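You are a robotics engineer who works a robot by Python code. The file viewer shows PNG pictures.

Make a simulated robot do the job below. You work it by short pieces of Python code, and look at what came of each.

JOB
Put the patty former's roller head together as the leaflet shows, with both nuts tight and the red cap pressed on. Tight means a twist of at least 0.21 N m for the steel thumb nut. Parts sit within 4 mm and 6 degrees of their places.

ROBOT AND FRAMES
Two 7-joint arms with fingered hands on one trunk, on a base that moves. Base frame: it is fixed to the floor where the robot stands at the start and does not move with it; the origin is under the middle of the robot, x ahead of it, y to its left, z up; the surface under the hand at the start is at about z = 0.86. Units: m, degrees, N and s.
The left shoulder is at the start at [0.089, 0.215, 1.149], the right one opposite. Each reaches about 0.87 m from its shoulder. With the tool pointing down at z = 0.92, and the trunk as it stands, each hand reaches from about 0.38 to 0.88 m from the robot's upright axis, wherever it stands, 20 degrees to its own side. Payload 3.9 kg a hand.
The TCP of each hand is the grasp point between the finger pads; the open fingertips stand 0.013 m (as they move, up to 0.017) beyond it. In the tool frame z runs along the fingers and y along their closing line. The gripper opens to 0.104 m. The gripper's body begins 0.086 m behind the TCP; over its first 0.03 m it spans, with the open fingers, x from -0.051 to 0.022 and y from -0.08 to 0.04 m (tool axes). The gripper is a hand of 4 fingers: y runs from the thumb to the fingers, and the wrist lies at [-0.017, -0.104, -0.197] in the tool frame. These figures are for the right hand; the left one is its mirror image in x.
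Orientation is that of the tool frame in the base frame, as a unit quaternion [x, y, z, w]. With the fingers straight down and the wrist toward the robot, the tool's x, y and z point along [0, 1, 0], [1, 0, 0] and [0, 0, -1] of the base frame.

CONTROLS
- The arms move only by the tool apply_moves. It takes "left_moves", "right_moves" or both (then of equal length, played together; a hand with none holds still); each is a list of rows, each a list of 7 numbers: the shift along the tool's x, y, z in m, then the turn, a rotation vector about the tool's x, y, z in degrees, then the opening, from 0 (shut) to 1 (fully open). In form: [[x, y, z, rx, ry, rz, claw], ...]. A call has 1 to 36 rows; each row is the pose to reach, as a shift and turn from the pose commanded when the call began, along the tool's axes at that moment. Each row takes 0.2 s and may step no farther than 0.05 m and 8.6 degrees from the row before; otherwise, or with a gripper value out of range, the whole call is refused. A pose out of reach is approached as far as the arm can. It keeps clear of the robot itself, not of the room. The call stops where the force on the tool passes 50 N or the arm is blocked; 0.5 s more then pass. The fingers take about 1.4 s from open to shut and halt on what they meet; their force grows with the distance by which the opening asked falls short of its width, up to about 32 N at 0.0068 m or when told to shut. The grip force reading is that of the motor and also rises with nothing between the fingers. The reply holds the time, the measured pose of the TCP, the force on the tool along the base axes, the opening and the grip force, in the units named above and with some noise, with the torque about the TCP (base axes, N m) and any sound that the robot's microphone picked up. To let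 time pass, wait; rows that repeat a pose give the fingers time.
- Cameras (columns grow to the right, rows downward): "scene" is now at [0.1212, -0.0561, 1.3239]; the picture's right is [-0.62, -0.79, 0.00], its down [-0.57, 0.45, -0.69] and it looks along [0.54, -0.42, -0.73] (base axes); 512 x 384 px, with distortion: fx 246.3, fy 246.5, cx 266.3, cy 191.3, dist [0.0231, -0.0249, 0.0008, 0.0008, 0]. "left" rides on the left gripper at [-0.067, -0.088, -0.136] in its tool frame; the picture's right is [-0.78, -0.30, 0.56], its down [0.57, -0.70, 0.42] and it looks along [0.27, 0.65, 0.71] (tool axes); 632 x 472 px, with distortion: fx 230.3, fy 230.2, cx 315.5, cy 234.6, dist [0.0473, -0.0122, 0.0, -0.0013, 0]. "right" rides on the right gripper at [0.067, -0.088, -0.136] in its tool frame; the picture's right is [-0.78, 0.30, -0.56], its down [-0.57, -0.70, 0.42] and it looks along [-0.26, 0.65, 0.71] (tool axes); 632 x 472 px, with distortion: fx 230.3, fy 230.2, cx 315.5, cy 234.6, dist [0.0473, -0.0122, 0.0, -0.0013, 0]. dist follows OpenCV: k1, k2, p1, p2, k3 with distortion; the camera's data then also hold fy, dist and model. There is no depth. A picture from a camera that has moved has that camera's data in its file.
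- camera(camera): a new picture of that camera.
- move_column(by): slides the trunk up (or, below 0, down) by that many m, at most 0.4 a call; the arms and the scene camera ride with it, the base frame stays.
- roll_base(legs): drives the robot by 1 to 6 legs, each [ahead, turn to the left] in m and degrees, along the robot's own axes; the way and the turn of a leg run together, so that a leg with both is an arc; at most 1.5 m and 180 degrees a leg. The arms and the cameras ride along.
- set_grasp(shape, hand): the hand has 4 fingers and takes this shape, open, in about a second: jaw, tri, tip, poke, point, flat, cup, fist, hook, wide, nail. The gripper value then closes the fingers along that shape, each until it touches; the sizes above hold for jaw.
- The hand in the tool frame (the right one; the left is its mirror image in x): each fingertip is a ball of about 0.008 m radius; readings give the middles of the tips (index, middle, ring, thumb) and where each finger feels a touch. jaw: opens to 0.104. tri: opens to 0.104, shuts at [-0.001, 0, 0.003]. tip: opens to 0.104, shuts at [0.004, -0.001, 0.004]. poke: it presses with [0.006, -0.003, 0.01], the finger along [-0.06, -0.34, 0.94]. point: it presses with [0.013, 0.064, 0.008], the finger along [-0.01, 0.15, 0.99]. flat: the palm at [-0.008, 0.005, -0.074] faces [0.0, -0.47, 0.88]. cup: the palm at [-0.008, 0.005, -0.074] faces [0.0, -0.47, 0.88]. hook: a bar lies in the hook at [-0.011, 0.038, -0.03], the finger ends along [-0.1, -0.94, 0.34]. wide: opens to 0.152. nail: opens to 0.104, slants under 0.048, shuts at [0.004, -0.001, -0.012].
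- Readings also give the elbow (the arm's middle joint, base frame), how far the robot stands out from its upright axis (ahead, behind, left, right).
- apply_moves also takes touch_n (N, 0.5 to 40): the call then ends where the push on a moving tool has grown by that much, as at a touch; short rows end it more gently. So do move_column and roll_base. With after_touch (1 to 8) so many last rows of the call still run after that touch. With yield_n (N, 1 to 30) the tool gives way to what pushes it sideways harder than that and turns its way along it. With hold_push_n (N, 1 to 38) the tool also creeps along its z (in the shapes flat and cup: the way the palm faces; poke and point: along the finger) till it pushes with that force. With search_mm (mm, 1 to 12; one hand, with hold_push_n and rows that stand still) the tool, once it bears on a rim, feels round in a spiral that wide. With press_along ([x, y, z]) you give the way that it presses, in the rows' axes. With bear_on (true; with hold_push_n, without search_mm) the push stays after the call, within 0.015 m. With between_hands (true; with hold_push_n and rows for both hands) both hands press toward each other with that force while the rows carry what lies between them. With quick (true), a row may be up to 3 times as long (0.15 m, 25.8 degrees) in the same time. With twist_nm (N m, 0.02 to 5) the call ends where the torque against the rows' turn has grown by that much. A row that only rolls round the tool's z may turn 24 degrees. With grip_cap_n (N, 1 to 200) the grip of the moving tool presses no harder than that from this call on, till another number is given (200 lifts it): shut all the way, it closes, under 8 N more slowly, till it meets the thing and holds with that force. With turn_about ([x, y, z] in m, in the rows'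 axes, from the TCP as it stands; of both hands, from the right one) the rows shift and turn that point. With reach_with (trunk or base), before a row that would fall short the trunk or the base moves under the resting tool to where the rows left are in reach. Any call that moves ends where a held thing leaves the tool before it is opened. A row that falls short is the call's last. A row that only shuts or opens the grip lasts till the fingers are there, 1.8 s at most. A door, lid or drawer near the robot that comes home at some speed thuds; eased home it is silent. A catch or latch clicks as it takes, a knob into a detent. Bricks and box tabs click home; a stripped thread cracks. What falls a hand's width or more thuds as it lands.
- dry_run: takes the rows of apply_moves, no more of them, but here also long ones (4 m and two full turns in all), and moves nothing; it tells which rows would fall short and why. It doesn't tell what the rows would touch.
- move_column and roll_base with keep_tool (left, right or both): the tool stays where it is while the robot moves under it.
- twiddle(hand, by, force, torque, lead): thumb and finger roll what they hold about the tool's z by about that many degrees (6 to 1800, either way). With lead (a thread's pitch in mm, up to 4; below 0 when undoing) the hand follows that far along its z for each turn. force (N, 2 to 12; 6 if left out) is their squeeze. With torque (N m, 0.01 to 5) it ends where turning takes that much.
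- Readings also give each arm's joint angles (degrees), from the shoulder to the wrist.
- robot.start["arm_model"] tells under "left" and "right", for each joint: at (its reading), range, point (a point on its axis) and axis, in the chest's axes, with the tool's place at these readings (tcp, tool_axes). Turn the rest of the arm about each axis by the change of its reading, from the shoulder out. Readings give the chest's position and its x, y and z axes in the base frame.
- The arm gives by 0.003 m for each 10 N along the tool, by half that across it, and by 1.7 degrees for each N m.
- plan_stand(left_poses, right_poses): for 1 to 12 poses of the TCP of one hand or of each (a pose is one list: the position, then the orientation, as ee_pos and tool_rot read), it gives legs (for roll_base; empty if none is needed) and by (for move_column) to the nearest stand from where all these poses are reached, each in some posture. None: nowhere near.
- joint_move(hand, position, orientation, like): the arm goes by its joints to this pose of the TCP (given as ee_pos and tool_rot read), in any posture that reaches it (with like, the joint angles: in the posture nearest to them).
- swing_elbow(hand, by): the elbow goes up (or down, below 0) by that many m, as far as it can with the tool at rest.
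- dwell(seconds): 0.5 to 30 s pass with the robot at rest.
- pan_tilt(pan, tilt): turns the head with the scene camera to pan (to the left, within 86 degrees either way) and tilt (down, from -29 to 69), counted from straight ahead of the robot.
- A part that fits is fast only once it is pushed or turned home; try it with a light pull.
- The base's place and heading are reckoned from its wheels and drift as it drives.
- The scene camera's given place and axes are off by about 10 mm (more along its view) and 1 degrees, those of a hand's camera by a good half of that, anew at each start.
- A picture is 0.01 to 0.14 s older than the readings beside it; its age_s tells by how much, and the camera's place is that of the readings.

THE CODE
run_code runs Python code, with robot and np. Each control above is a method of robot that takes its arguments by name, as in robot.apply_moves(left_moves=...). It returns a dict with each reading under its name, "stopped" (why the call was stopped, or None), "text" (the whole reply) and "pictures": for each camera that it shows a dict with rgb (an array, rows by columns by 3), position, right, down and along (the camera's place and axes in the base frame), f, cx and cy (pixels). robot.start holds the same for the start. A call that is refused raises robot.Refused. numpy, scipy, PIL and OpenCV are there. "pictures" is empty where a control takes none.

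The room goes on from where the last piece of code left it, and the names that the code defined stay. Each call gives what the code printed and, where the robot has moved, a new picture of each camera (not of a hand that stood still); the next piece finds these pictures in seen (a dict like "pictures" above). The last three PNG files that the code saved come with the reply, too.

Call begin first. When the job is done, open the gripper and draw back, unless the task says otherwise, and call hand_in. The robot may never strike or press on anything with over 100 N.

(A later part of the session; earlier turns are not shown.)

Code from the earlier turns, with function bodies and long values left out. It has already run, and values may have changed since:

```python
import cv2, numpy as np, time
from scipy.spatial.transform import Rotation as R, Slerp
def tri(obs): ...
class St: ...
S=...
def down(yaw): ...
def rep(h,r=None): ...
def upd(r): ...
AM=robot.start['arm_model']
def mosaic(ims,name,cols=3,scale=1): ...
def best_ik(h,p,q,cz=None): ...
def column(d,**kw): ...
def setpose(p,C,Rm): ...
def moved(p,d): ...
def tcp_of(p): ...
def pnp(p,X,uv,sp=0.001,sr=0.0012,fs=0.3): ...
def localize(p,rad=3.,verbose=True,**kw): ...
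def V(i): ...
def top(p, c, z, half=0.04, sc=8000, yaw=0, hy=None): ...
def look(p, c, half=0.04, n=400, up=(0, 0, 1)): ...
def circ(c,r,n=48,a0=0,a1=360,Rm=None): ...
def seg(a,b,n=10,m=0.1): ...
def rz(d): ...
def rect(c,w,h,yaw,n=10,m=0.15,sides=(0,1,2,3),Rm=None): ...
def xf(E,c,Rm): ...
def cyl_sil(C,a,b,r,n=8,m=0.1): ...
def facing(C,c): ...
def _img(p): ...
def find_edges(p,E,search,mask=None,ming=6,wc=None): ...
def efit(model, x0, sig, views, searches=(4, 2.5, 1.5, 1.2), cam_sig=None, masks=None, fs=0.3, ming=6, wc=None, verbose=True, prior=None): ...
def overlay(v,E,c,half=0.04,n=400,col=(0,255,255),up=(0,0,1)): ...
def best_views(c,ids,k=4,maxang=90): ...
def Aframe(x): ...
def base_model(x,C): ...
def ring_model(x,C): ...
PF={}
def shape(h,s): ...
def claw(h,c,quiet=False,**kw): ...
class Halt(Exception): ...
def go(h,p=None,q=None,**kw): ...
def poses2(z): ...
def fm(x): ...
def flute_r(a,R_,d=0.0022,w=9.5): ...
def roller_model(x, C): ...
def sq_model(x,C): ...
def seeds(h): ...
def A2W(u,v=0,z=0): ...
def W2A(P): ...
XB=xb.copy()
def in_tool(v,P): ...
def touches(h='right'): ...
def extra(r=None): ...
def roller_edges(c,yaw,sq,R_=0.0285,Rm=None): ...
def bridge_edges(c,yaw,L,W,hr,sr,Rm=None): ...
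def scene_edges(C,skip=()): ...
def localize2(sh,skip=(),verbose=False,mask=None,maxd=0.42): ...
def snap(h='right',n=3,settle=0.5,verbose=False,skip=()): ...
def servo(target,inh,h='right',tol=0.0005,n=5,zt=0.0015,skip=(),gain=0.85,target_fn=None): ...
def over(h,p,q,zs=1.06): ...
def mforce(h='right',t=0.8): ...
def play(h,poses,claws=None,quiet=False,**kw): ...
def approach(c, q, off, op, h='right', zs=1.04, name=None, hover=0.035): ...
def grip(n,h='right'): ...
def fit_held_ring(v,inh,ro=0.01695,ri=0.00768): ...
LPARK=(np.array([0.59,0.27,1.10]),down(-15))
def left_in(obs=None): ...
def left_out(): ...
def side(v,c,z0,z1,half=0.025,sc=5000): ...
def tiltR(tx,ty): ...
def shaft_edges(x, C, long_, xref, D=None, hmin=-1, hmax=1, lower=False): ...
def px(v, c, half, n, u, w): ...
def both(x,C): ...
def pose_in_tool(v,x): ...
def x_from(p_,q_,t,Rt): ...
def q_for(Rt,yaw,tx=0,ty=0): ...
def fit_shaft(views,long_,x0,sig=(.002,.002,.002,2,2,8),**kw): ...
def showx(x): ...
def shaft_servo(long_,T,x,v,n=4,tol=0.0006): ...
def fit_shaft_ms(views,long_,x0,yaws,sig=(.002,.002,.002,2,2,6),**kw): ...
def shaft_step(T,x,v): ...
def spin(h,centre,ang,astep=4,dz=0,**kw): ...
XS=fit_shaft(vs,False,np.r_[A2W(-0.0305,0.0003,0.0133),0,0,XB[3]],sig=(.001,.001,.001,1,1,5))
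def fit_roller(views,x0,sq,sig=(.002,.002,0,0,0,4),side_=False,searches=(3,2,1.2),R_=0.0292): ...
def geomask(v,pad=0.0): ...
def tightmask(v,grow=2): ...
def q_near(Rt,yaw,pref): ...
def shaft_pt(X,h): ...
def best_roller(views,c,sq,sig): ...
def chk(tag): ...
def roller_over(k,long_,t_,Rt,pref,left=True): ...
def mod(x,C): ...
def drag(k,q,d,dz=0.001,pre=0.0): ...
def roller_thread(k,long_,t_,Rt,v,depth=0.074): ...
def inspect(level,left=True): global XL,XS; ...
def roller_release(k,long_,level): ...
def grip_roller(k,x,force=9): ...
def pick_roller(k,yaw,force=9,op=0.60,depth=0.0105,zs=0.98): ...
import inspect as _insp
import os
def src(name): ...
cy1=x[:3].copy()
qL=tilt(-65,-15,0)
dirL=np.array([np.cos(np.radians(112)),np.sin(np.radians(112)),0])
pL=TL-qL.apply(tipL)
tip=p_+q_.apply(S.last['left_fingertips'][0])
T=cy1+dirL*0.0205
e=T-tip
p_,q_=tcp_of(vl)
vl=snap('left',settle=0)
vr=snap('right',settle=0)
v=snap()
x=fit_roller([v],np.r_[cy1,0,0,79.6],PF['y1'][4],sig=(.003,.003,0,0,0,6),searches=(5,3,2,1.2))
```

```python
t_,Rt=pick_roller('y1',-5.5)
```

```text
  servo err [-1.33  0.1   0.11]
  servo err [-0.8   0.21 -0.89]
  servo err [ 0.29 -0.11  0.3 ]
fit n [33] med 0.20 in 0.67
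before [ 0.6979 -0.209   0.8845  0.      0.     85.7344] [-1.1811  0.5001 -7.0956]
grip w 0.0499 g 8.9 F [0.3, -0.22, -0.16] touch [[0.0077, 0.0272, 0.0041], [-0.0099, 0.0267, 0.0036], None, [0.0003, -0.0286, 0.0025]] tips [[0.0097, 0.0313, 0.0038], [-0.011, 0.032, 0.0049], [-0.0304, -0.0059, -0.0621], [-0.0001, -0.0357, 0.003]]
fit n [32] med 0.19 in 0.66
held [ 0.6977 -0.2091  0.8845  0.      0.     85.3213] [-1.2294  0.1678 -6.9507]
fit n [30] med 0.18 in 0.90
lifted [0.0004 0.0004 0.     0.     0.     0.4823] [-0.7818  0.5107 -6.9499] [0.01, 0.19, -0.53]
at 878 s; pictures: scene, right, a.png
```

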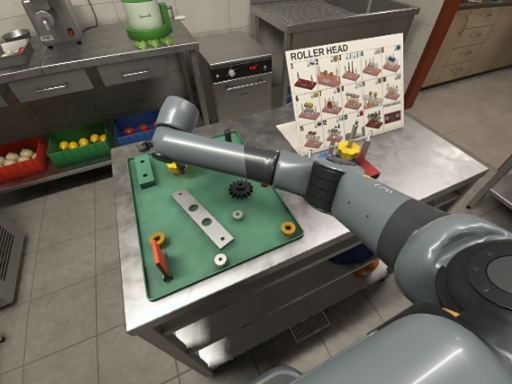

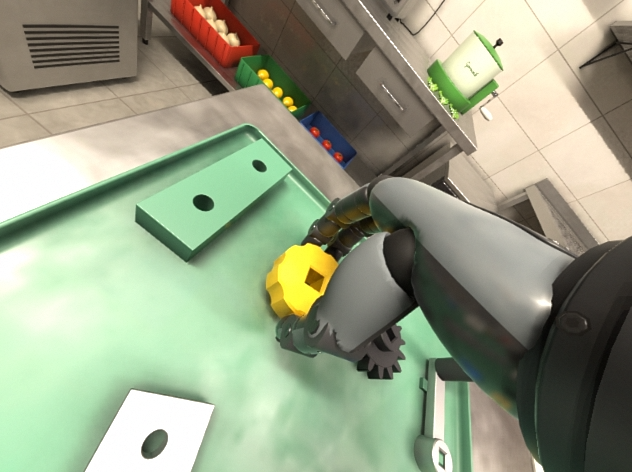

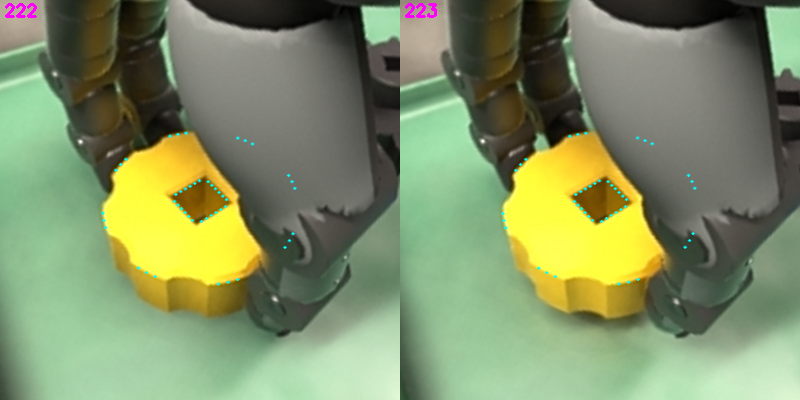

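```python
column(0.09)
go('left',*LPARK)
x,v,vl,e=roller_over('y1',False,t_,Rt,-15)
```

```text
chest [-0.0005, -0.0001, 1.2535] None
tool yaw -14.384027903478131
  servo err [-0.41  0.89  0.51]
  servo err [-0.41  0.9   0.47]
  servo err [-0.43 -0.26 -1.14]
fit n [39, 54] med 0.17 in 0.76
held   uvz [-31.17  -0.25 160.94] lean(u,v) -0.17 0.12 yaw 2.2
fitted uvz [-30.43  -1.1  161.96] lean(u,v) -1.66 -0.36 yaw 2.2
shaft  uvz [-30.81  -0.21  13.3 ] lean(u,v) 0.00 -0.15 yaw 2.0
at 900 s; pictures: scene, right, left, a.png
```

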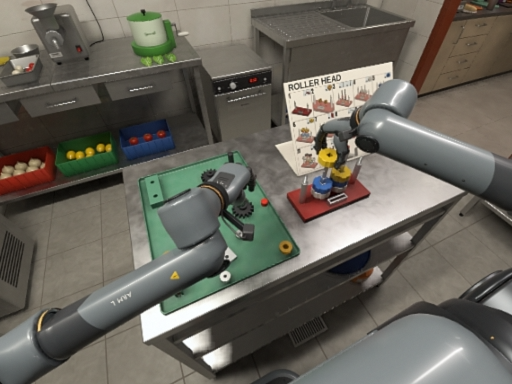

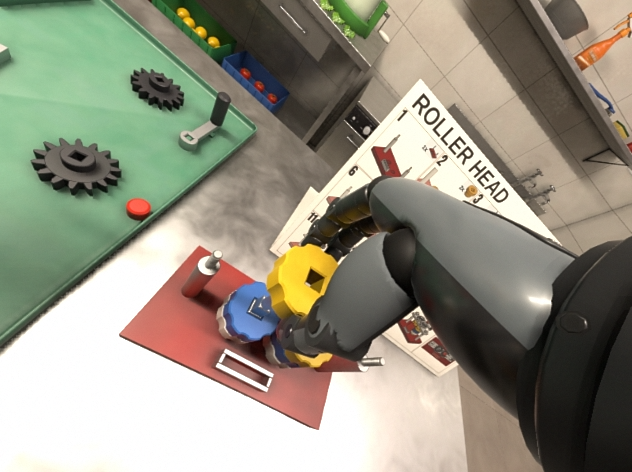

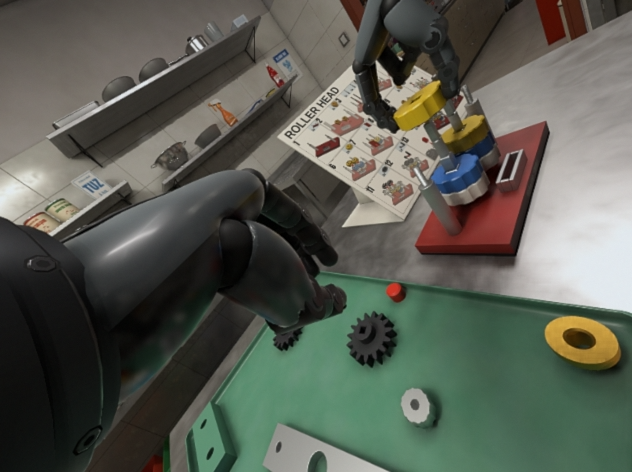

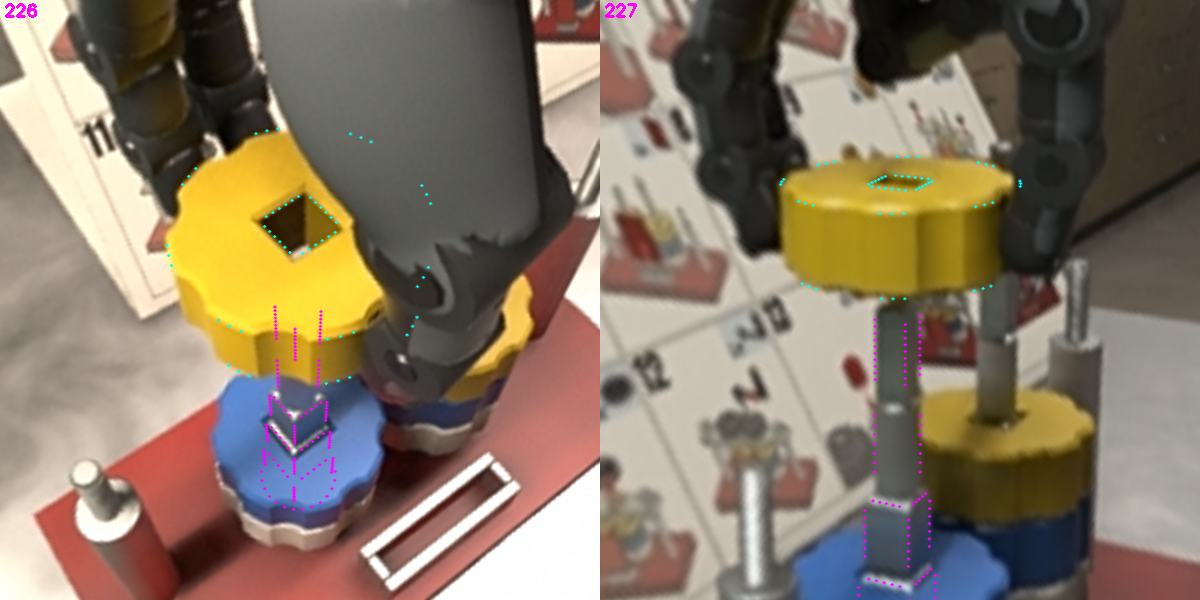

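```python
r=roller_thread('y1',False,t_,Rt,v,depth=0.063)
```

```text
right t=904.2 pos [ 0.3928 -0.5126  0.9604] yaw -14.1 z [-0.    -0.003 -1.   ] F [1.9, -0.5, -0.6] T [-0.02, 0.0, 0.02] w 0.05 g 8.6 stop: None
uvz [-31.13  -1.45  85.58] lean(u,v) -0.16 0.10 yaw 2.2 [0.97, -0.07, -0.33]
right t=906.8 pos [ 0.394  -0.5152  0.9527] yaw -14.1 z [-0.    -0.003 -1.   ] F [0.5, -0.1, 1.3] T [0.02, -0.06, 0.01] w 0.0499 g 9.3 stop: stopped in row 5 (right hand): the force on the tool changed by as much as was asked; the commanded pose now lies on the row's line, as far along as the tool got
uvz [-29.6   -0.25  77.09] lean(u,v) -0.14 0.09 yaw 2.2 [0.08, 0.46, 1.18]
at 907 s; pictures: scene, right, b.png
```

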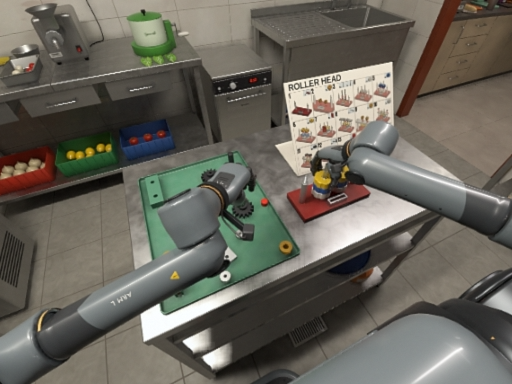

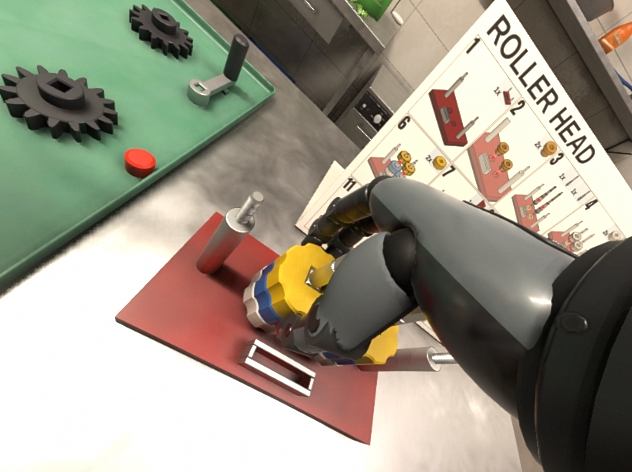

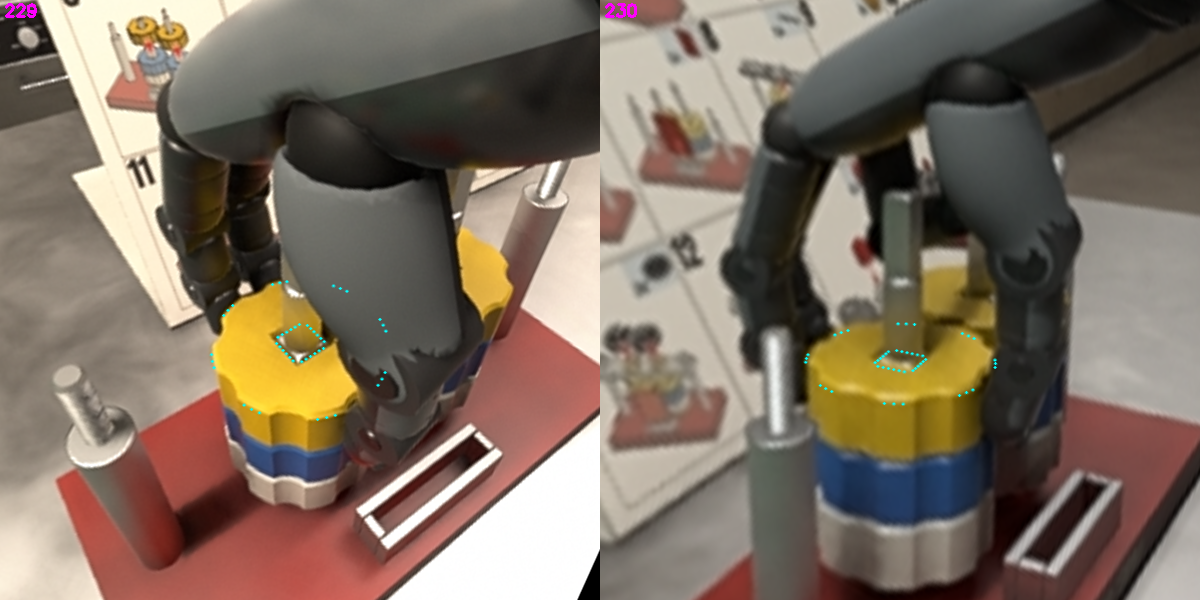

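```python
x=roller_release('y1',False,2)
```

```text
[]
fit n [45, 46, 51] med 0.18 in 0.88
fit n [44, 40, 40] med 0.14 in 0.90
L uvz [29.61 -0.7  13.3 ] lean(u,v) 0.25 0.04 yaw 0.2
S uvz [-29.58  -0.39  13.3 ] lean(u,v) -0.01 -0.28 yaw 2.5
fit n [41, 42, 39] med 0.17 in 0.85
y1 uvz [-29.41  -0.88  78.05] lean(u,v) 0.00 -0.00 yaw 4.8
at 919 s; pictures: scene, right, c.png
```

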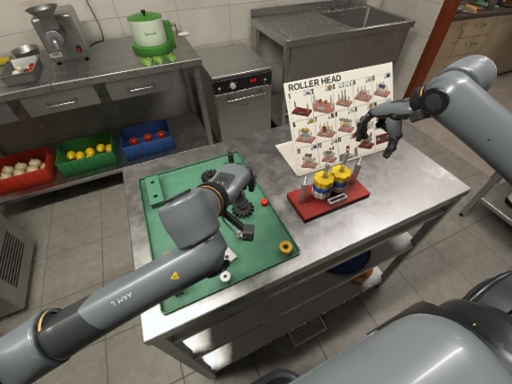

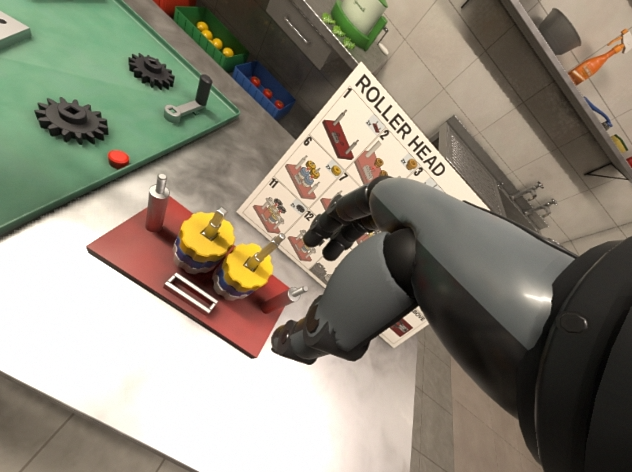

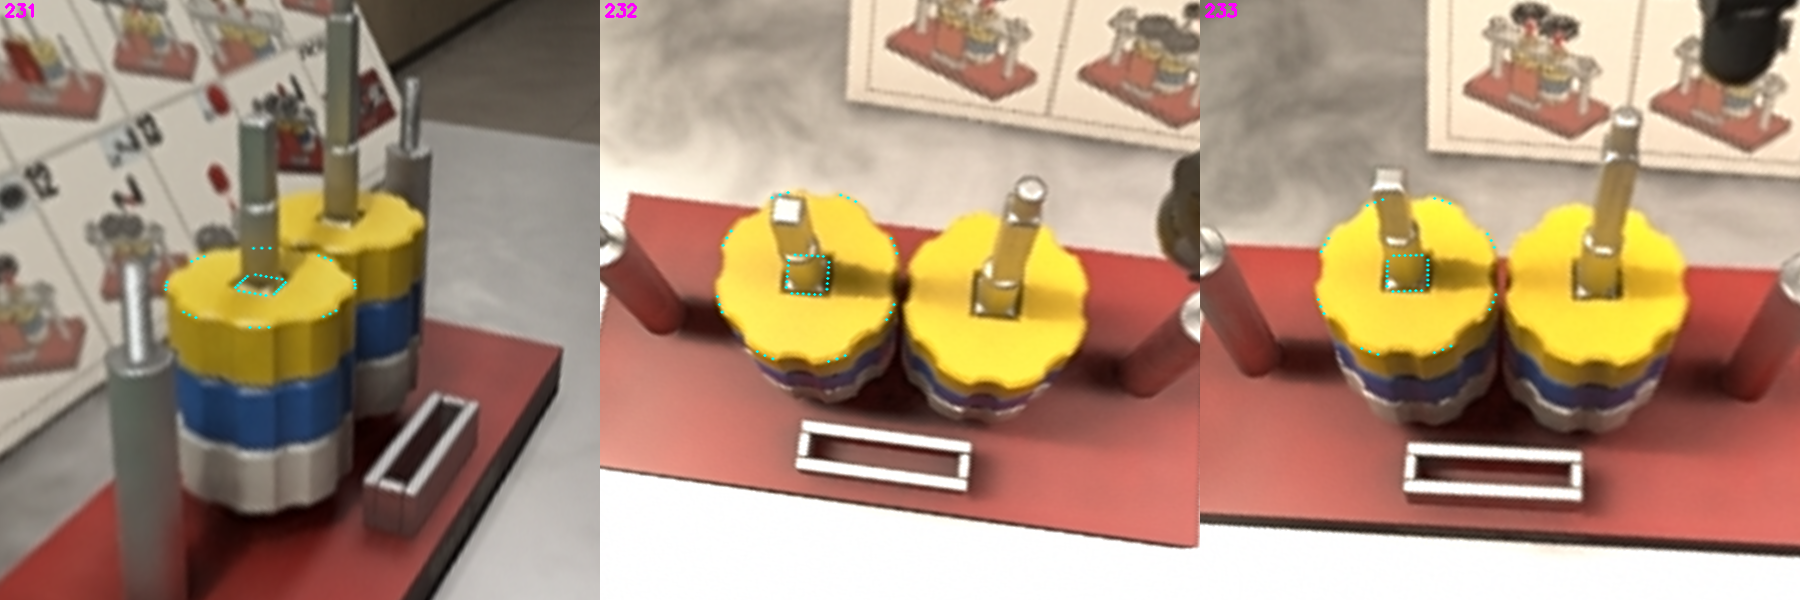

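```python
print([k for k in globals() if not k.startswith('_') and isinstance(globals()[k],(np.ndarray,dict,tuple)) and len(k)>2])
print(os.listdir('/workdir/pics')[:60])
ids=best_views(np.array([0.42,-0.045,0.91]),range(len(S.shots)) if False else [i for i,s in enumerate(S.shots) if s['hand']!='scene'],8)
print(ids)
mosaic([overlay(V(i),np.zeros((0,6)),np.array([0.42,-0.045,0.905]),0.06,450) for i in ids],'a.png',4)
```

```text
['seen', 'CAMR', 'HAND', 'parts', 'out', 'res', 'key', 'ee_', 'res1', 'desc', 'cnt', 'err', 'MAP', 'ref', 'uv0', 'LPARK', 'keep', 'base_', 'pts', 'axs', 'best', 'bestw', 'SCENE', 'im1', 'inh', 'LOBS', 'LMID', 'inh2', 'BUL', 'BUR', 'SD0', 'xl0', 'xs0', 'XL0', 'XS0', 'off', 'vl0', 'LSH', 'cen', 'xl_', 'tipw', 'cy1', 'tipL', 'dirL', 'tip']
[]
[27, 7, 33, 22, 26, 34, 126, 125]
at 919 s; pictures: a.png
```

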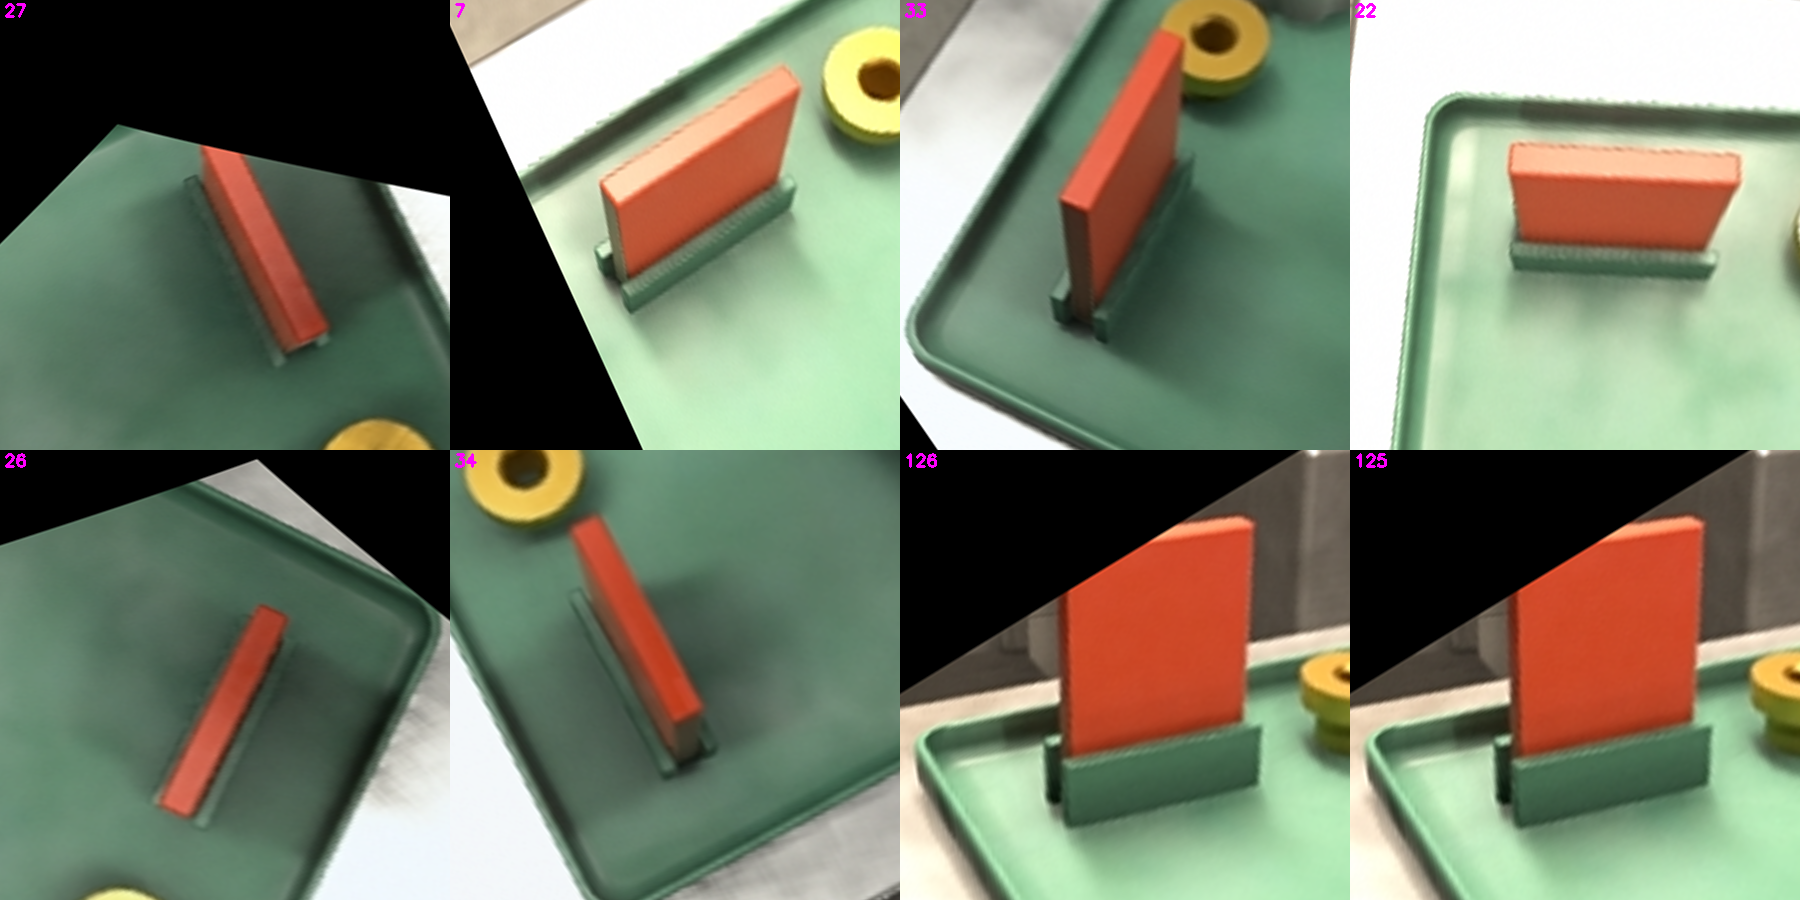

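```python
c0=np.array([0.42,-0.045,0.905])
A_=tri([px(V(7),c0,0.06,450,617-450,198),px(V(33),c0,0.06,450,1087-900,209),px(V(22),c0,0.06,450,1512-1350,173)]);print(A_)
B_=tri([px(V(7),c0,0.06,450,799-450,87),px(V(33),c0,0.06,450,1183-900,38),px(V(22),c0,0.06,450,1739-1350,184)]);print(B_)
def plate_edges(x,C,xref=None,D=None,hmax=0.055,bottom=False):
    # x: top centre, tiltx, tilty, yaw (long side)
    L,W,H=SCD if D is None else D
    xref=x if xref is None else xref
    Rm=tiltR(x[3],x[4])@rz(x[5]);Cl=(tiltR(xref[3],xref[4])@rz(xref[5])).T@(C-np.array(xref[:3]))
    vis=[Cl[0]>L/2+0.012,Cl[1]>W/2+0.012,Cl[0]<-L/2-0.012,Cl[1]<-W/2-0.012];topv=Cl[2]>0.012
    cs=[np.array([sx*L/2,sy*W/2,0]) for sx,sy in((1,-1),(1,1),(-1,1),(-1,-1))];E=[]
    for i in range(4):
        n=10 if i%2 else 3;m=0.08 if i%2 else 0.25
        if topv or vis[i]: E.append(seg(cs[i],cs[(i+1)%4],n,m))
        if vis[i] or vis[i-1]: E.append(seg(cs[i],cs[i]-[0,0,hmax],12,0.05))
        if bottom and vis[i]: E.append(seg(cs[i]-[0,0,H],cs[(i+1)%4]-[0,0,H],n,m))
    return xf(np.vstack(E),np.array(x[:3]),Rm)
d=B_[0]-A_[0];yw=np.degrees(np.arctan2(d[1],d[0]));print(np.linalg.norm(d),yw)
cc=(A_[0]+B_[0])/2+rz(yw)@[0,0.004,0]
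vs=[V(i) for i in (7,33,22,26,34,126)]
x0=np.r_[cc,0,0,yw,0.054,0.008]
x,vs2=efit(lambda x,C:plate_edges(x[:6],C,x0,(x[6],x[7],0.08),0.05),x0,[.002,.002,.002,2,2,3,.002,.001],vs,cam_sig=(0.0003,0.0007));print(x,efit.sd)
mosaic([overlay(w,plate_edges(x[:6],w['position'],x0,(x[6],x[7],0.08),0.05),c0,0.06,450) for w in vs2],'a.png',3)
```

```text
(array([ 0.4065, -0.0386,  0.9391]), [0.0009277786847685105, 0.00039495591306570285, 0.0005632034154142698])
(array([ 0.4575, -0.0526,  0.9396]), [0.00013356793018325195, 0.00028077093464611767, 0.00014726830080932503])
0.05282941846803046 -15.318296239495762
fit n [62, 61, 50, 26, 55, 40] med 0.13 in 0.92
[  0.432   -0.0427   0.941   -0.0575   0.1299 -14.7679   0.0536   0.0075] [0.0003 0.0002 0.0004 0.1336 0.1668 0.1028 0.0001 0.0001]
at 919 s; pictures: a.png
```

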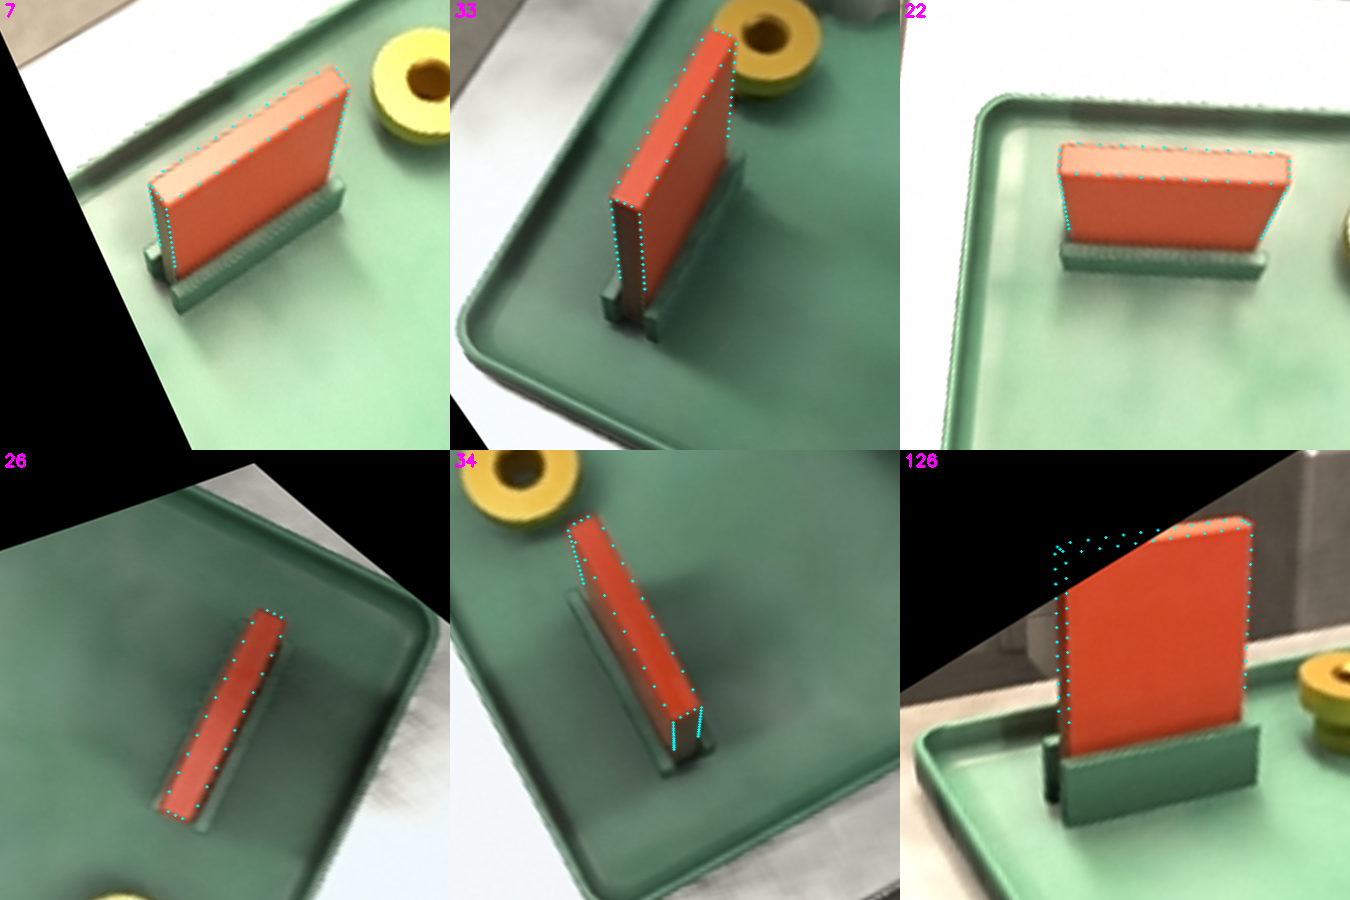

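```python
SCD=(0.0538,0.0078,0.078);XP=x[:6].copy()
left_out()
go('right',A2W(-0.10,-0.02,0.22),down(-15))
shape('right','tip')
TIPS={}
for c in (0.7,0.6,0.5,0.4,0.3,0.2,0.1):
    claw('right',c,quiet=True,grip_cap_n=8);r=upd(robot.dwell(seconds=0.5));TIPS[c]=np.array(r['right_fingertips']);print(c,r['right_gripper_width'],r['right_fingertips'])
for cz in (1.25,1.30,1.36):
    for nm,p,q in (('pick',XP[:3]-[0,0,0.01],down(-15)),('pickhi',XP[:3]+[0,0,0.06],down(-15)),('place',A2W(0,-0.046,0.07),down(-105)),('placehi',A2W(0,-0.046,0.19),down(-105)),('place75',A2W(0,-0.046,0.07),down(75))):
        j,c=best_ik('right',p,q,cz);print(cz,nm,None if j is None else j.round(0),c)
print(AM['right']['range'])
```

```text
0.7 0.0733 [[0.0109, 0.043, 0.0036], [-0.0115, -0.0024, -0.0458], [-0.0302, -0.0074, -0.0533], [0.0, -0.0449, 0.0035]]
0.6 0.0633 [[0.01, 0.037, 0.0041], [-0.0115, -0.0024, -0.0458], [-0.0304, -0.0065, -0.0542], [0.0, -0.0397, 0.0025]]
0.5 0.0525 [[0.0101, 0.0331, 0.0038], [-0.0106, -0.0031, -0.0461], [-0.0299, -0.0069, -0.053], [-0.0004, -0.0347, 0.0025]]
0.4 0.0417 [[0.0084, 0.0283, 0.0042], [-0.0106, -0.0031, -0.0461], [-0.0303, -0.007, -0.0548], [0.0005, -0.0304, 0.0028]]
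0.3 0.0316 [[0.0091, 0.023, 0.0034], [-0.0112, -0.003, -0.0466], [-0.0297, -0.0067, -0.054], [-0.0005, -0.0249, 0.0021]]
0.2 0.0188 [[0.0078, 0.0172, 0.0039], [-0.0112, -0.003, -0.0466], [-0.0297, -0.0067, -0.054], [-0.0002, -0.0196, 0.0024]]
0.1 0.0088 [[0.0089, 0.0123, 0.0038], [-0.0112, -0.003, -0.0466], [-0.0297, -0.0067, -0.054], [-0.0004, -0.0136, 0.0024]]
1.25 pick [  25.   12.  -64.  115.   -8. -102.   70.] 0.9187853045895967
1.25 pickhi [  55.   27.  -73.  126.   24. -107.   95.] 1.239116834011879
1.25 place [  11.    8.    7.  108.  -33. -112.   71.] 1.1597383280443214
1.25 placehi [  34.   -8.   27.  109.  -60. -111.   43.] 1.4073755350715256
1.25 place75 [ 10.  74.  -7.  92. 111. -88. -82.] 0.6891937197850556
1.3 pick [ 17.  10. -63. 109. -16. -93.  67.] 0.7019938106520177
1.3 pickhi [  27.   12.  -63.  117.   -6. -105.   70.] 1.0193750086017976
1.3 place [   4.   24.   -5.  107.  -14. -111.   90.] 1.075539014568317
1.3 placehi [  24.   -3.   19.  109.  -49. -112.   53.] 1.322860664136006
1.3 place75 [ 11.  72. -14.  89. 110. -83. -87.] 0.6039989832752262
1.36 pick [ 17.  13. -67. 102. -16. -85.  74.] 0.5208837406174068
1.36 pickhi [ 18.  10. -64. 110. -14. -95.  68.] 0.7403801716503599
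1.36 place [   2.   19.   -5.  100.  -18. -102.   92.] 0.826275383241872
1.36 placehi [  12.    6.    9.  108.  -36. -112.   68.] 1.1818264232607731
1.36 place75 [  55.   81. -103.   68.  -21.   62.   51.] 0.4902935643726506
[[-66.0, 170.0], [-23.0, 147.0], [-147.0, 147.0], [2.0, 144.0], [-164.0, 164.0], [-115.0, 115.0], [-172.0, 172.0]]
at 939 s; pictures: scene, right, left
```

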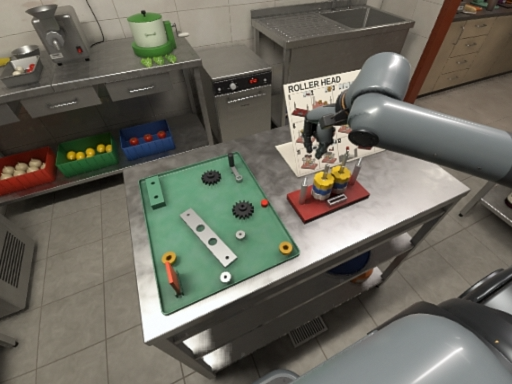

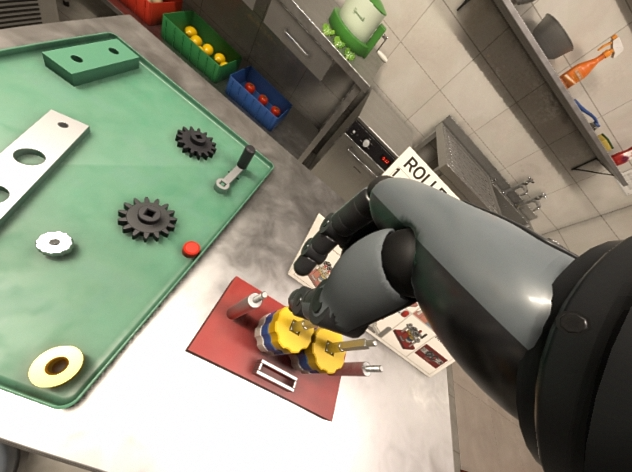

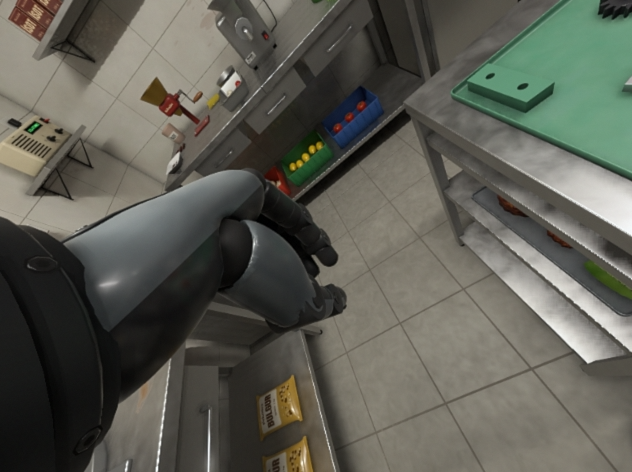

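```python
def pinch_frame(c=0.5):
    i=np.array([0.0099,0.0335,0.0039]);t=np.array([0,-0.0352,0.0026]);return (i+t)/2,(i-t)/np.linalg.norm(i-t)
def q_pinch(head,lean,mid_dir=None):
    m,d=pinch_frame() if mid_dir is None else mid_dir
    # tool rotation with pinch line horizontal at heading 'head', leaned about that line
    y=d;z=np.array([0,0,1.])-y*y[2];z/=np.linalg.norm(z);xx=np.cross(y,z)
    Pm=R.from_matrix(np.c_[xx,y,z])
    return down(head)*R.from_rotvec(np.radians([0,lean,0]))*Pm.inv()
m_,d_=pinch_frame()
for cz in (1.30,1.36):
  for lean in (0,15,25):
    for nm,p,q in (('pick',XP[:3]-[0,0,0.012],q_pinch(-14.8,lean)),('pickhi',XP[:3]+[0,0,0.05],q_pinch(-14.8,lean)),('place',A2W(0,-0.046,0.066),q_pinch(-104.9,lean)),('placehi',A2W(0,-0.07,0.11),q_pinch(-104.9,lean))):
        j,c=best_ik('right',p-q.apply(m_),q,cz);print(cz,lean,nm,None if j is None else j.round(0),c)
```

```text
1.3 0 pick [ 16.   7. -63. 107. -20. -97.  73.] 0.7988836615064907
1.3 0 pickhi [  25.    9.  -64.  114.  -12. -107.   75.] 1.0985734978112618
1.3 0 place [   7.   12.    1.  102.  -28. -112.   87.] 1.1323674325111053
1.3 0 placehi [   9.    1.   10.  109.  -42. -112.   72.] 1.2751897231003206
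1.3 15 pick [ 11.  15. -61. 115. -14. -84.  80.] 0.582973315706088
1.3 15 pickhi [ 16.  14. -59. 122. -10. -94.  78.] 0.8469977929260019
1.3 15 place [ -2.   9.   2. 112. -29. -99.  95.] 0.9286711747169667
1.3 15 placehi [  -5.   18.   -1.  121.  -21. -109.   97.] 1.24443583188508
1.3 25 pick [  6.  19. -58. 118. -12. -73.  82.] 0.4864012210966016
1.3 25 pickhi [ 11.  18. -56. 125.  -8. -84.  80.] 0.7306100853449411
1.3 25 place [ -8.   5.   3. 116. -31. -88.  99.] 0.8549525163531755
1.3 25 placehi [-10.  11.   1. 125. -27. -96.  99.] 1.1055666512001352
1.36 0 pick [ 16.  10. -67. 100. -19. -89.  80.] 0.6122370416740816
1.36 0 pickhi [ 16.   8. -64. 107. -20. -97.  73.] 0.807008480611965
1.36 0 place [   3.   19.   -6.   97.  -18. -107.   99.] 0.9689504846684905
1.36 0 placehi [   1.   16.   -2.  106.  -23. -112.   92.] 1.1505486634309225
1.36 15 pick [  8.  16. -62. 107. -17. -74.  83.] 0.41471129733890594
1.36 15 pickhi [ 11.  15. -61. 115. -14. -84.  80.] 0.5901051147384635
1.36 15 place [ -5.   9.   0. 104. -29. -91. 100.] 0.7563233051771172
1.36 15 placehi [ -8.  13.  -1. 115. -25. -99. 100.] 0.9507980846024124
1.36 25 pick [  4.  19. -59. 109. -15. -63.  85.] 0.33565183800068943
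1.36 25 pickhi [  6.  19. -58. 118. -12. -73.  82.] 0.49288892837490994
1.36 25 place [-12.  15.  -5. 109. -25. -83. 113.] 0.7063122377502506
1.36 25 placehi [-16.  18.  -4. 119. -23. -89. 111.] 0.8988146393727476
at 939 s; pictures: none, as the robot has not moved
```

```python
column(1.36-S.last['chest position'][2])
claw('right',0.63,quiet=True)
qp=q_pinch(XP[5],15);G=XP[:3]-[0,0,0.013]
go('right',[0.45,-0.30,1.10],q_pinch(-20,10))
go('right',G+[0,0,0.08]-qp.apply(m_),qp)
go('right',G+[0,0,0.035]-qp.apply(m_),step=0.02)
v,e=servo(G+[0,0,0.035],m_,tol=0.0008,n=3)
def fit_plate(views,x0,sig=(.002,.002,.001,1.5,1.5,2),hmax=0.055,bottom=False,searches=(3,2,1.2)):
    x0=np.array(x0);x,_=efit(lambda x,C:plate_edges(x,C,x0,None,hmax,bottom),x0,sig,views,masks=[tightmask(w) for w in views],searches=searches);return x
x=fit_plate([v],XP,sig=(.001,.001,0,0,0,1));print(x-XP,S.last['right_joint angles'])
mosaic([overlay(v,plate_edges(x,v['position']),G,0.07,700)],'a.png',1)
```

```text
chest [0.0004, -0.0006, 1.3557] None
  servo err [ 0.8  -2.09 -0.35]
  servo err [-0.16 -0.19 -1.19]
fit n [38] med 0.12 in 0.87
[ 0.0002 -0.0007  0.      0.      0.      0.0562] [28.3, 28.2, -75.0, 115.0, -3.3, -81.7, 100.3]
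at 949 s; pictures: scene, right, left, a.png
```

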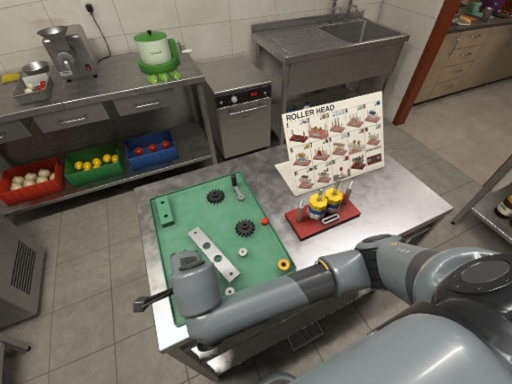

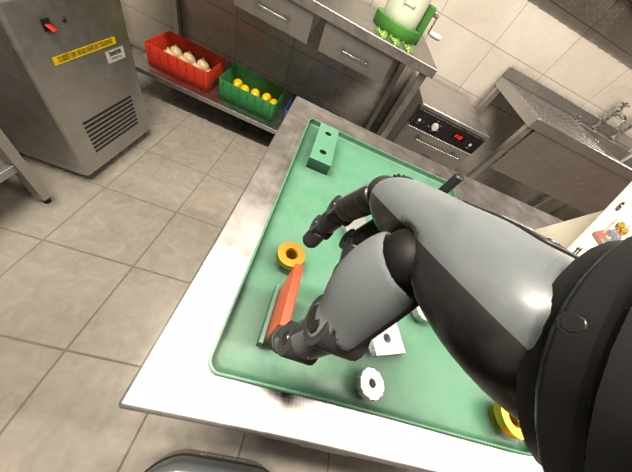

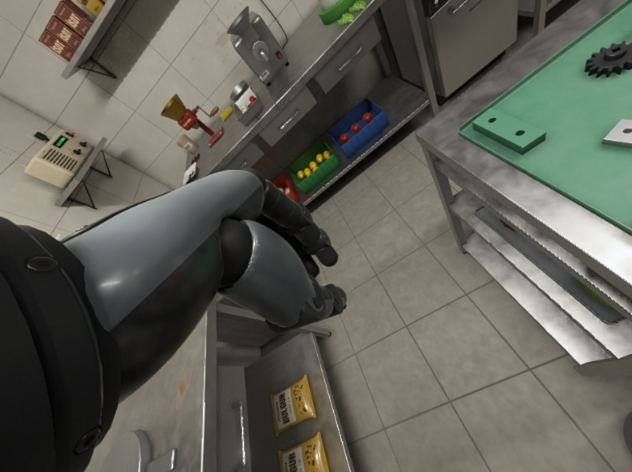

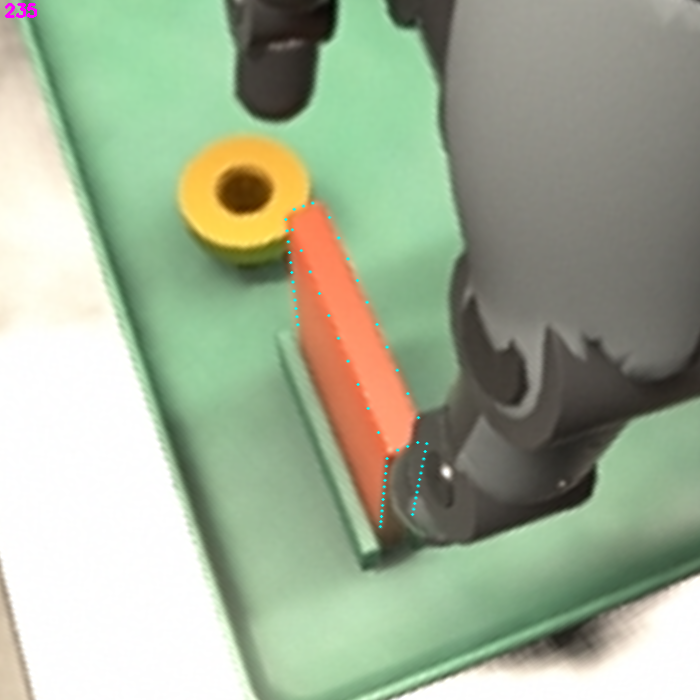

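```python
XP[:2]+=0.6*(x-XP)[:2];G=XP[:3]-[0,0,0.013]
r=go('right',S.cmd['right'][0]+[0,0,-0.035]+e,step=0.006,touch_n=3)
if r['stopped']: rep('right');raise Halt('touch')
v,e=servo(G,m_,tol=0.0006,n=4,zt=0.001)
x=fit_plate([v],XP,sig=(.001,.001,0,0,0,1));print(x-XP)
im0=overlay(v,plate_edges(x,v['position']),G,0.07,600)
grip(8)
v=snap(settle=0);x=fit_plate([v],XP,sig=(.001,.001,0.0003,1.5,1.5,2));print(x-XP);t_,Rt=pose_in_tool(v,x);print(t_*1000)
im1=overlay(v,plate_edges(x,v['position']),G,0.07,600)
r=go('right',S.cmd['right'][0]+[0,0,0.008],step=0.004,touch_n=4);rep('right')
v=snap(settle=2);x0=x_from(*tcp_of(v),t_,Rt);x=fit_plate([v],x0,sig=(.001,.001,0.0005,2,2,2));print(x-x0,S.last['right_mean force']);t_,Rt=pose_in_tool(v,x)
mosaic([im0,im1,overlay(v,plate_edges(x,v['position']),G,0.07,600)],'a.png',3)
```

```text
servo err [0.24 0.18 0.31]
fit n [44] med 0.16 in 0.84
[ 0.0001  0.0002  0.      0.      0.     -0.226 ]
grip w 0.0485 g 8.2 F [-0.6, -0.11, 0.01] touch [[0.0079, 0.0225, 0.0041], None, None, [0.0, -0.0305, 0.0035]] tips [[0.0088, 0.0279, 0.0038], [-0.0109, -0.0027, -0.0531], [-0.0308, -0.007, -0.0604], [-0.0011, -0.0373, 0.0027]]
fit n [28] med 0.18 in 0.82
[-0.0021  0.0002 -0.0001 -0.0598 -0.7032  0.8808]
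[ 7.7988 -3.2674 -9.566 ]
right t=954.9 pos [ 0.4317 -0.0488  0.9382] yaw -23.0 z [ 0.082  0.244 -0.966] F [-0.2, -0.3, 0.0] T [0.0, -0.01, 0.02] w 0.0485 g 7.4 stop: None
fit n [29] med 0.16 in 0.79
[ 0.0007  0.0005 -0.0002 -1.2054 -0.626  -0.7357] [0.02, 0.16, -0.49]
at 957 s; pictures: scene, right, a.png
```

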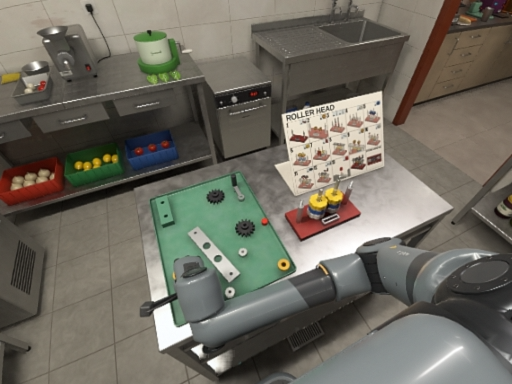

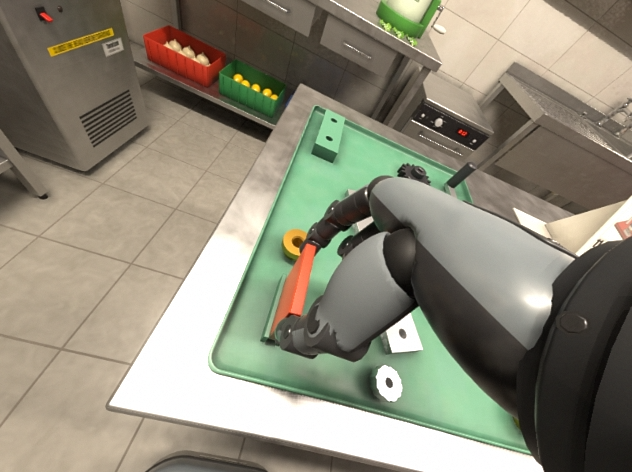

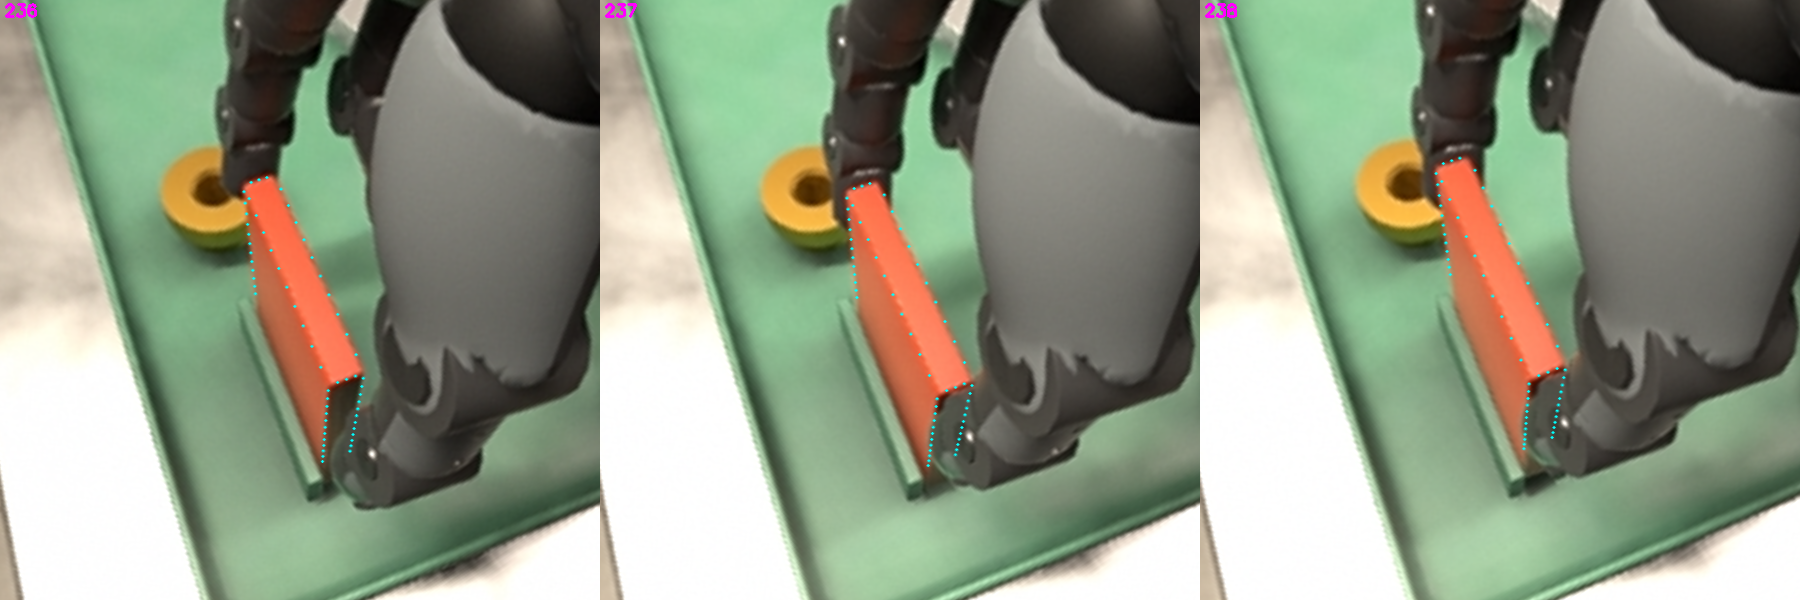

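```python
r=go('right',S.cmd['right'][0]+[0,0,0.02],step=0.005,touch_n=4);rep('right')
go('right',S.cmd['right'][0]+[0,0,0.02],step=0.01)
def pose_for(T,yaw,t_,Rt,tx=0,ty=0):
    q=q_for(Rt,yaw,tx,ty);return np.array(T)-q.apply(t_),q
yA=XB[3]-90
go('right',*pose_for([0.43,-0.22,0.99],-35,t_,Rt),step=0.02,astep=4)
v=snap(settle=0);x0=x_from(*tcp_of(v),t_,Rt);x=fit_plate([v],x0,sig=(.001,.001,0.0005,2,2,2),hmax=0.075);print(x-x0)
go('right',*pose_for(A2W(-0.14,-0.07,0.11),-75,t_,Rt),step=0.02,astep=4)
go('right',*pose_for(A2W(0,-0.07,0.11),yA,t_,Rt),step=0.02,astep=4)
r=go('right',*pose_for(A2W(0,-0.0461,0.104),yA,t_,Rt),step=0.008,touch_n=3);rep('right')
v=snap();x0=x_from(*tcp_of(v),t_,Rt);x=fit_plate([v],x0,sig=(.001,.001,0.0005,2,2,2),hmax=0.075,bottom=True);print(x-x0,showx(x),S.last['right_joint angles'],S.last['right_elbow'])
mosaic([overlay(v,plate_edges(x,v['position'],hmax=0.075,bottom=True),A2W(0,-0.046,0.05),0.09,800)],'a.png',1)
```

```text
right t=958.5 pos [ 0.4298 -0.049   0.9567] yaw -22.9 z [ 0.081  0.244 -0.966] F [-0.8, 0.0, -0.3] T [0.01, 0.0, 0.0] w 0.0479 g 8.1 stop: None
fit n [31] med 0.16 in 0.94
[-0.0005  0.0003  0.0001  0.7526  1.1949  0.8126]
right t=969.3 pos [ 0.334  -0.5297  0.9739] yaw -113.4 z [ 0.266 -0.064 -0.962] F [0.1, -0.1, -0.5] T [-0.03, 0.0, -0.01] w 0.048 g 8.0 stop: None
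fit n [43] med 0.12 in 0.91
[-0.0021 -0.0014 -0.0076  1.4416 -2.5769  0.1187] uvz [  1.5  -48.14  97.67] lean(u,v) 2.10 -2.09 yaw 0.0 [-2.3, 58.6, -26.6, 116.8, 15.0, -97.5, 140.4] [-0.0333, -0.4702, 1.1966]
at 970 s; pictures: scene, right, a.png
```

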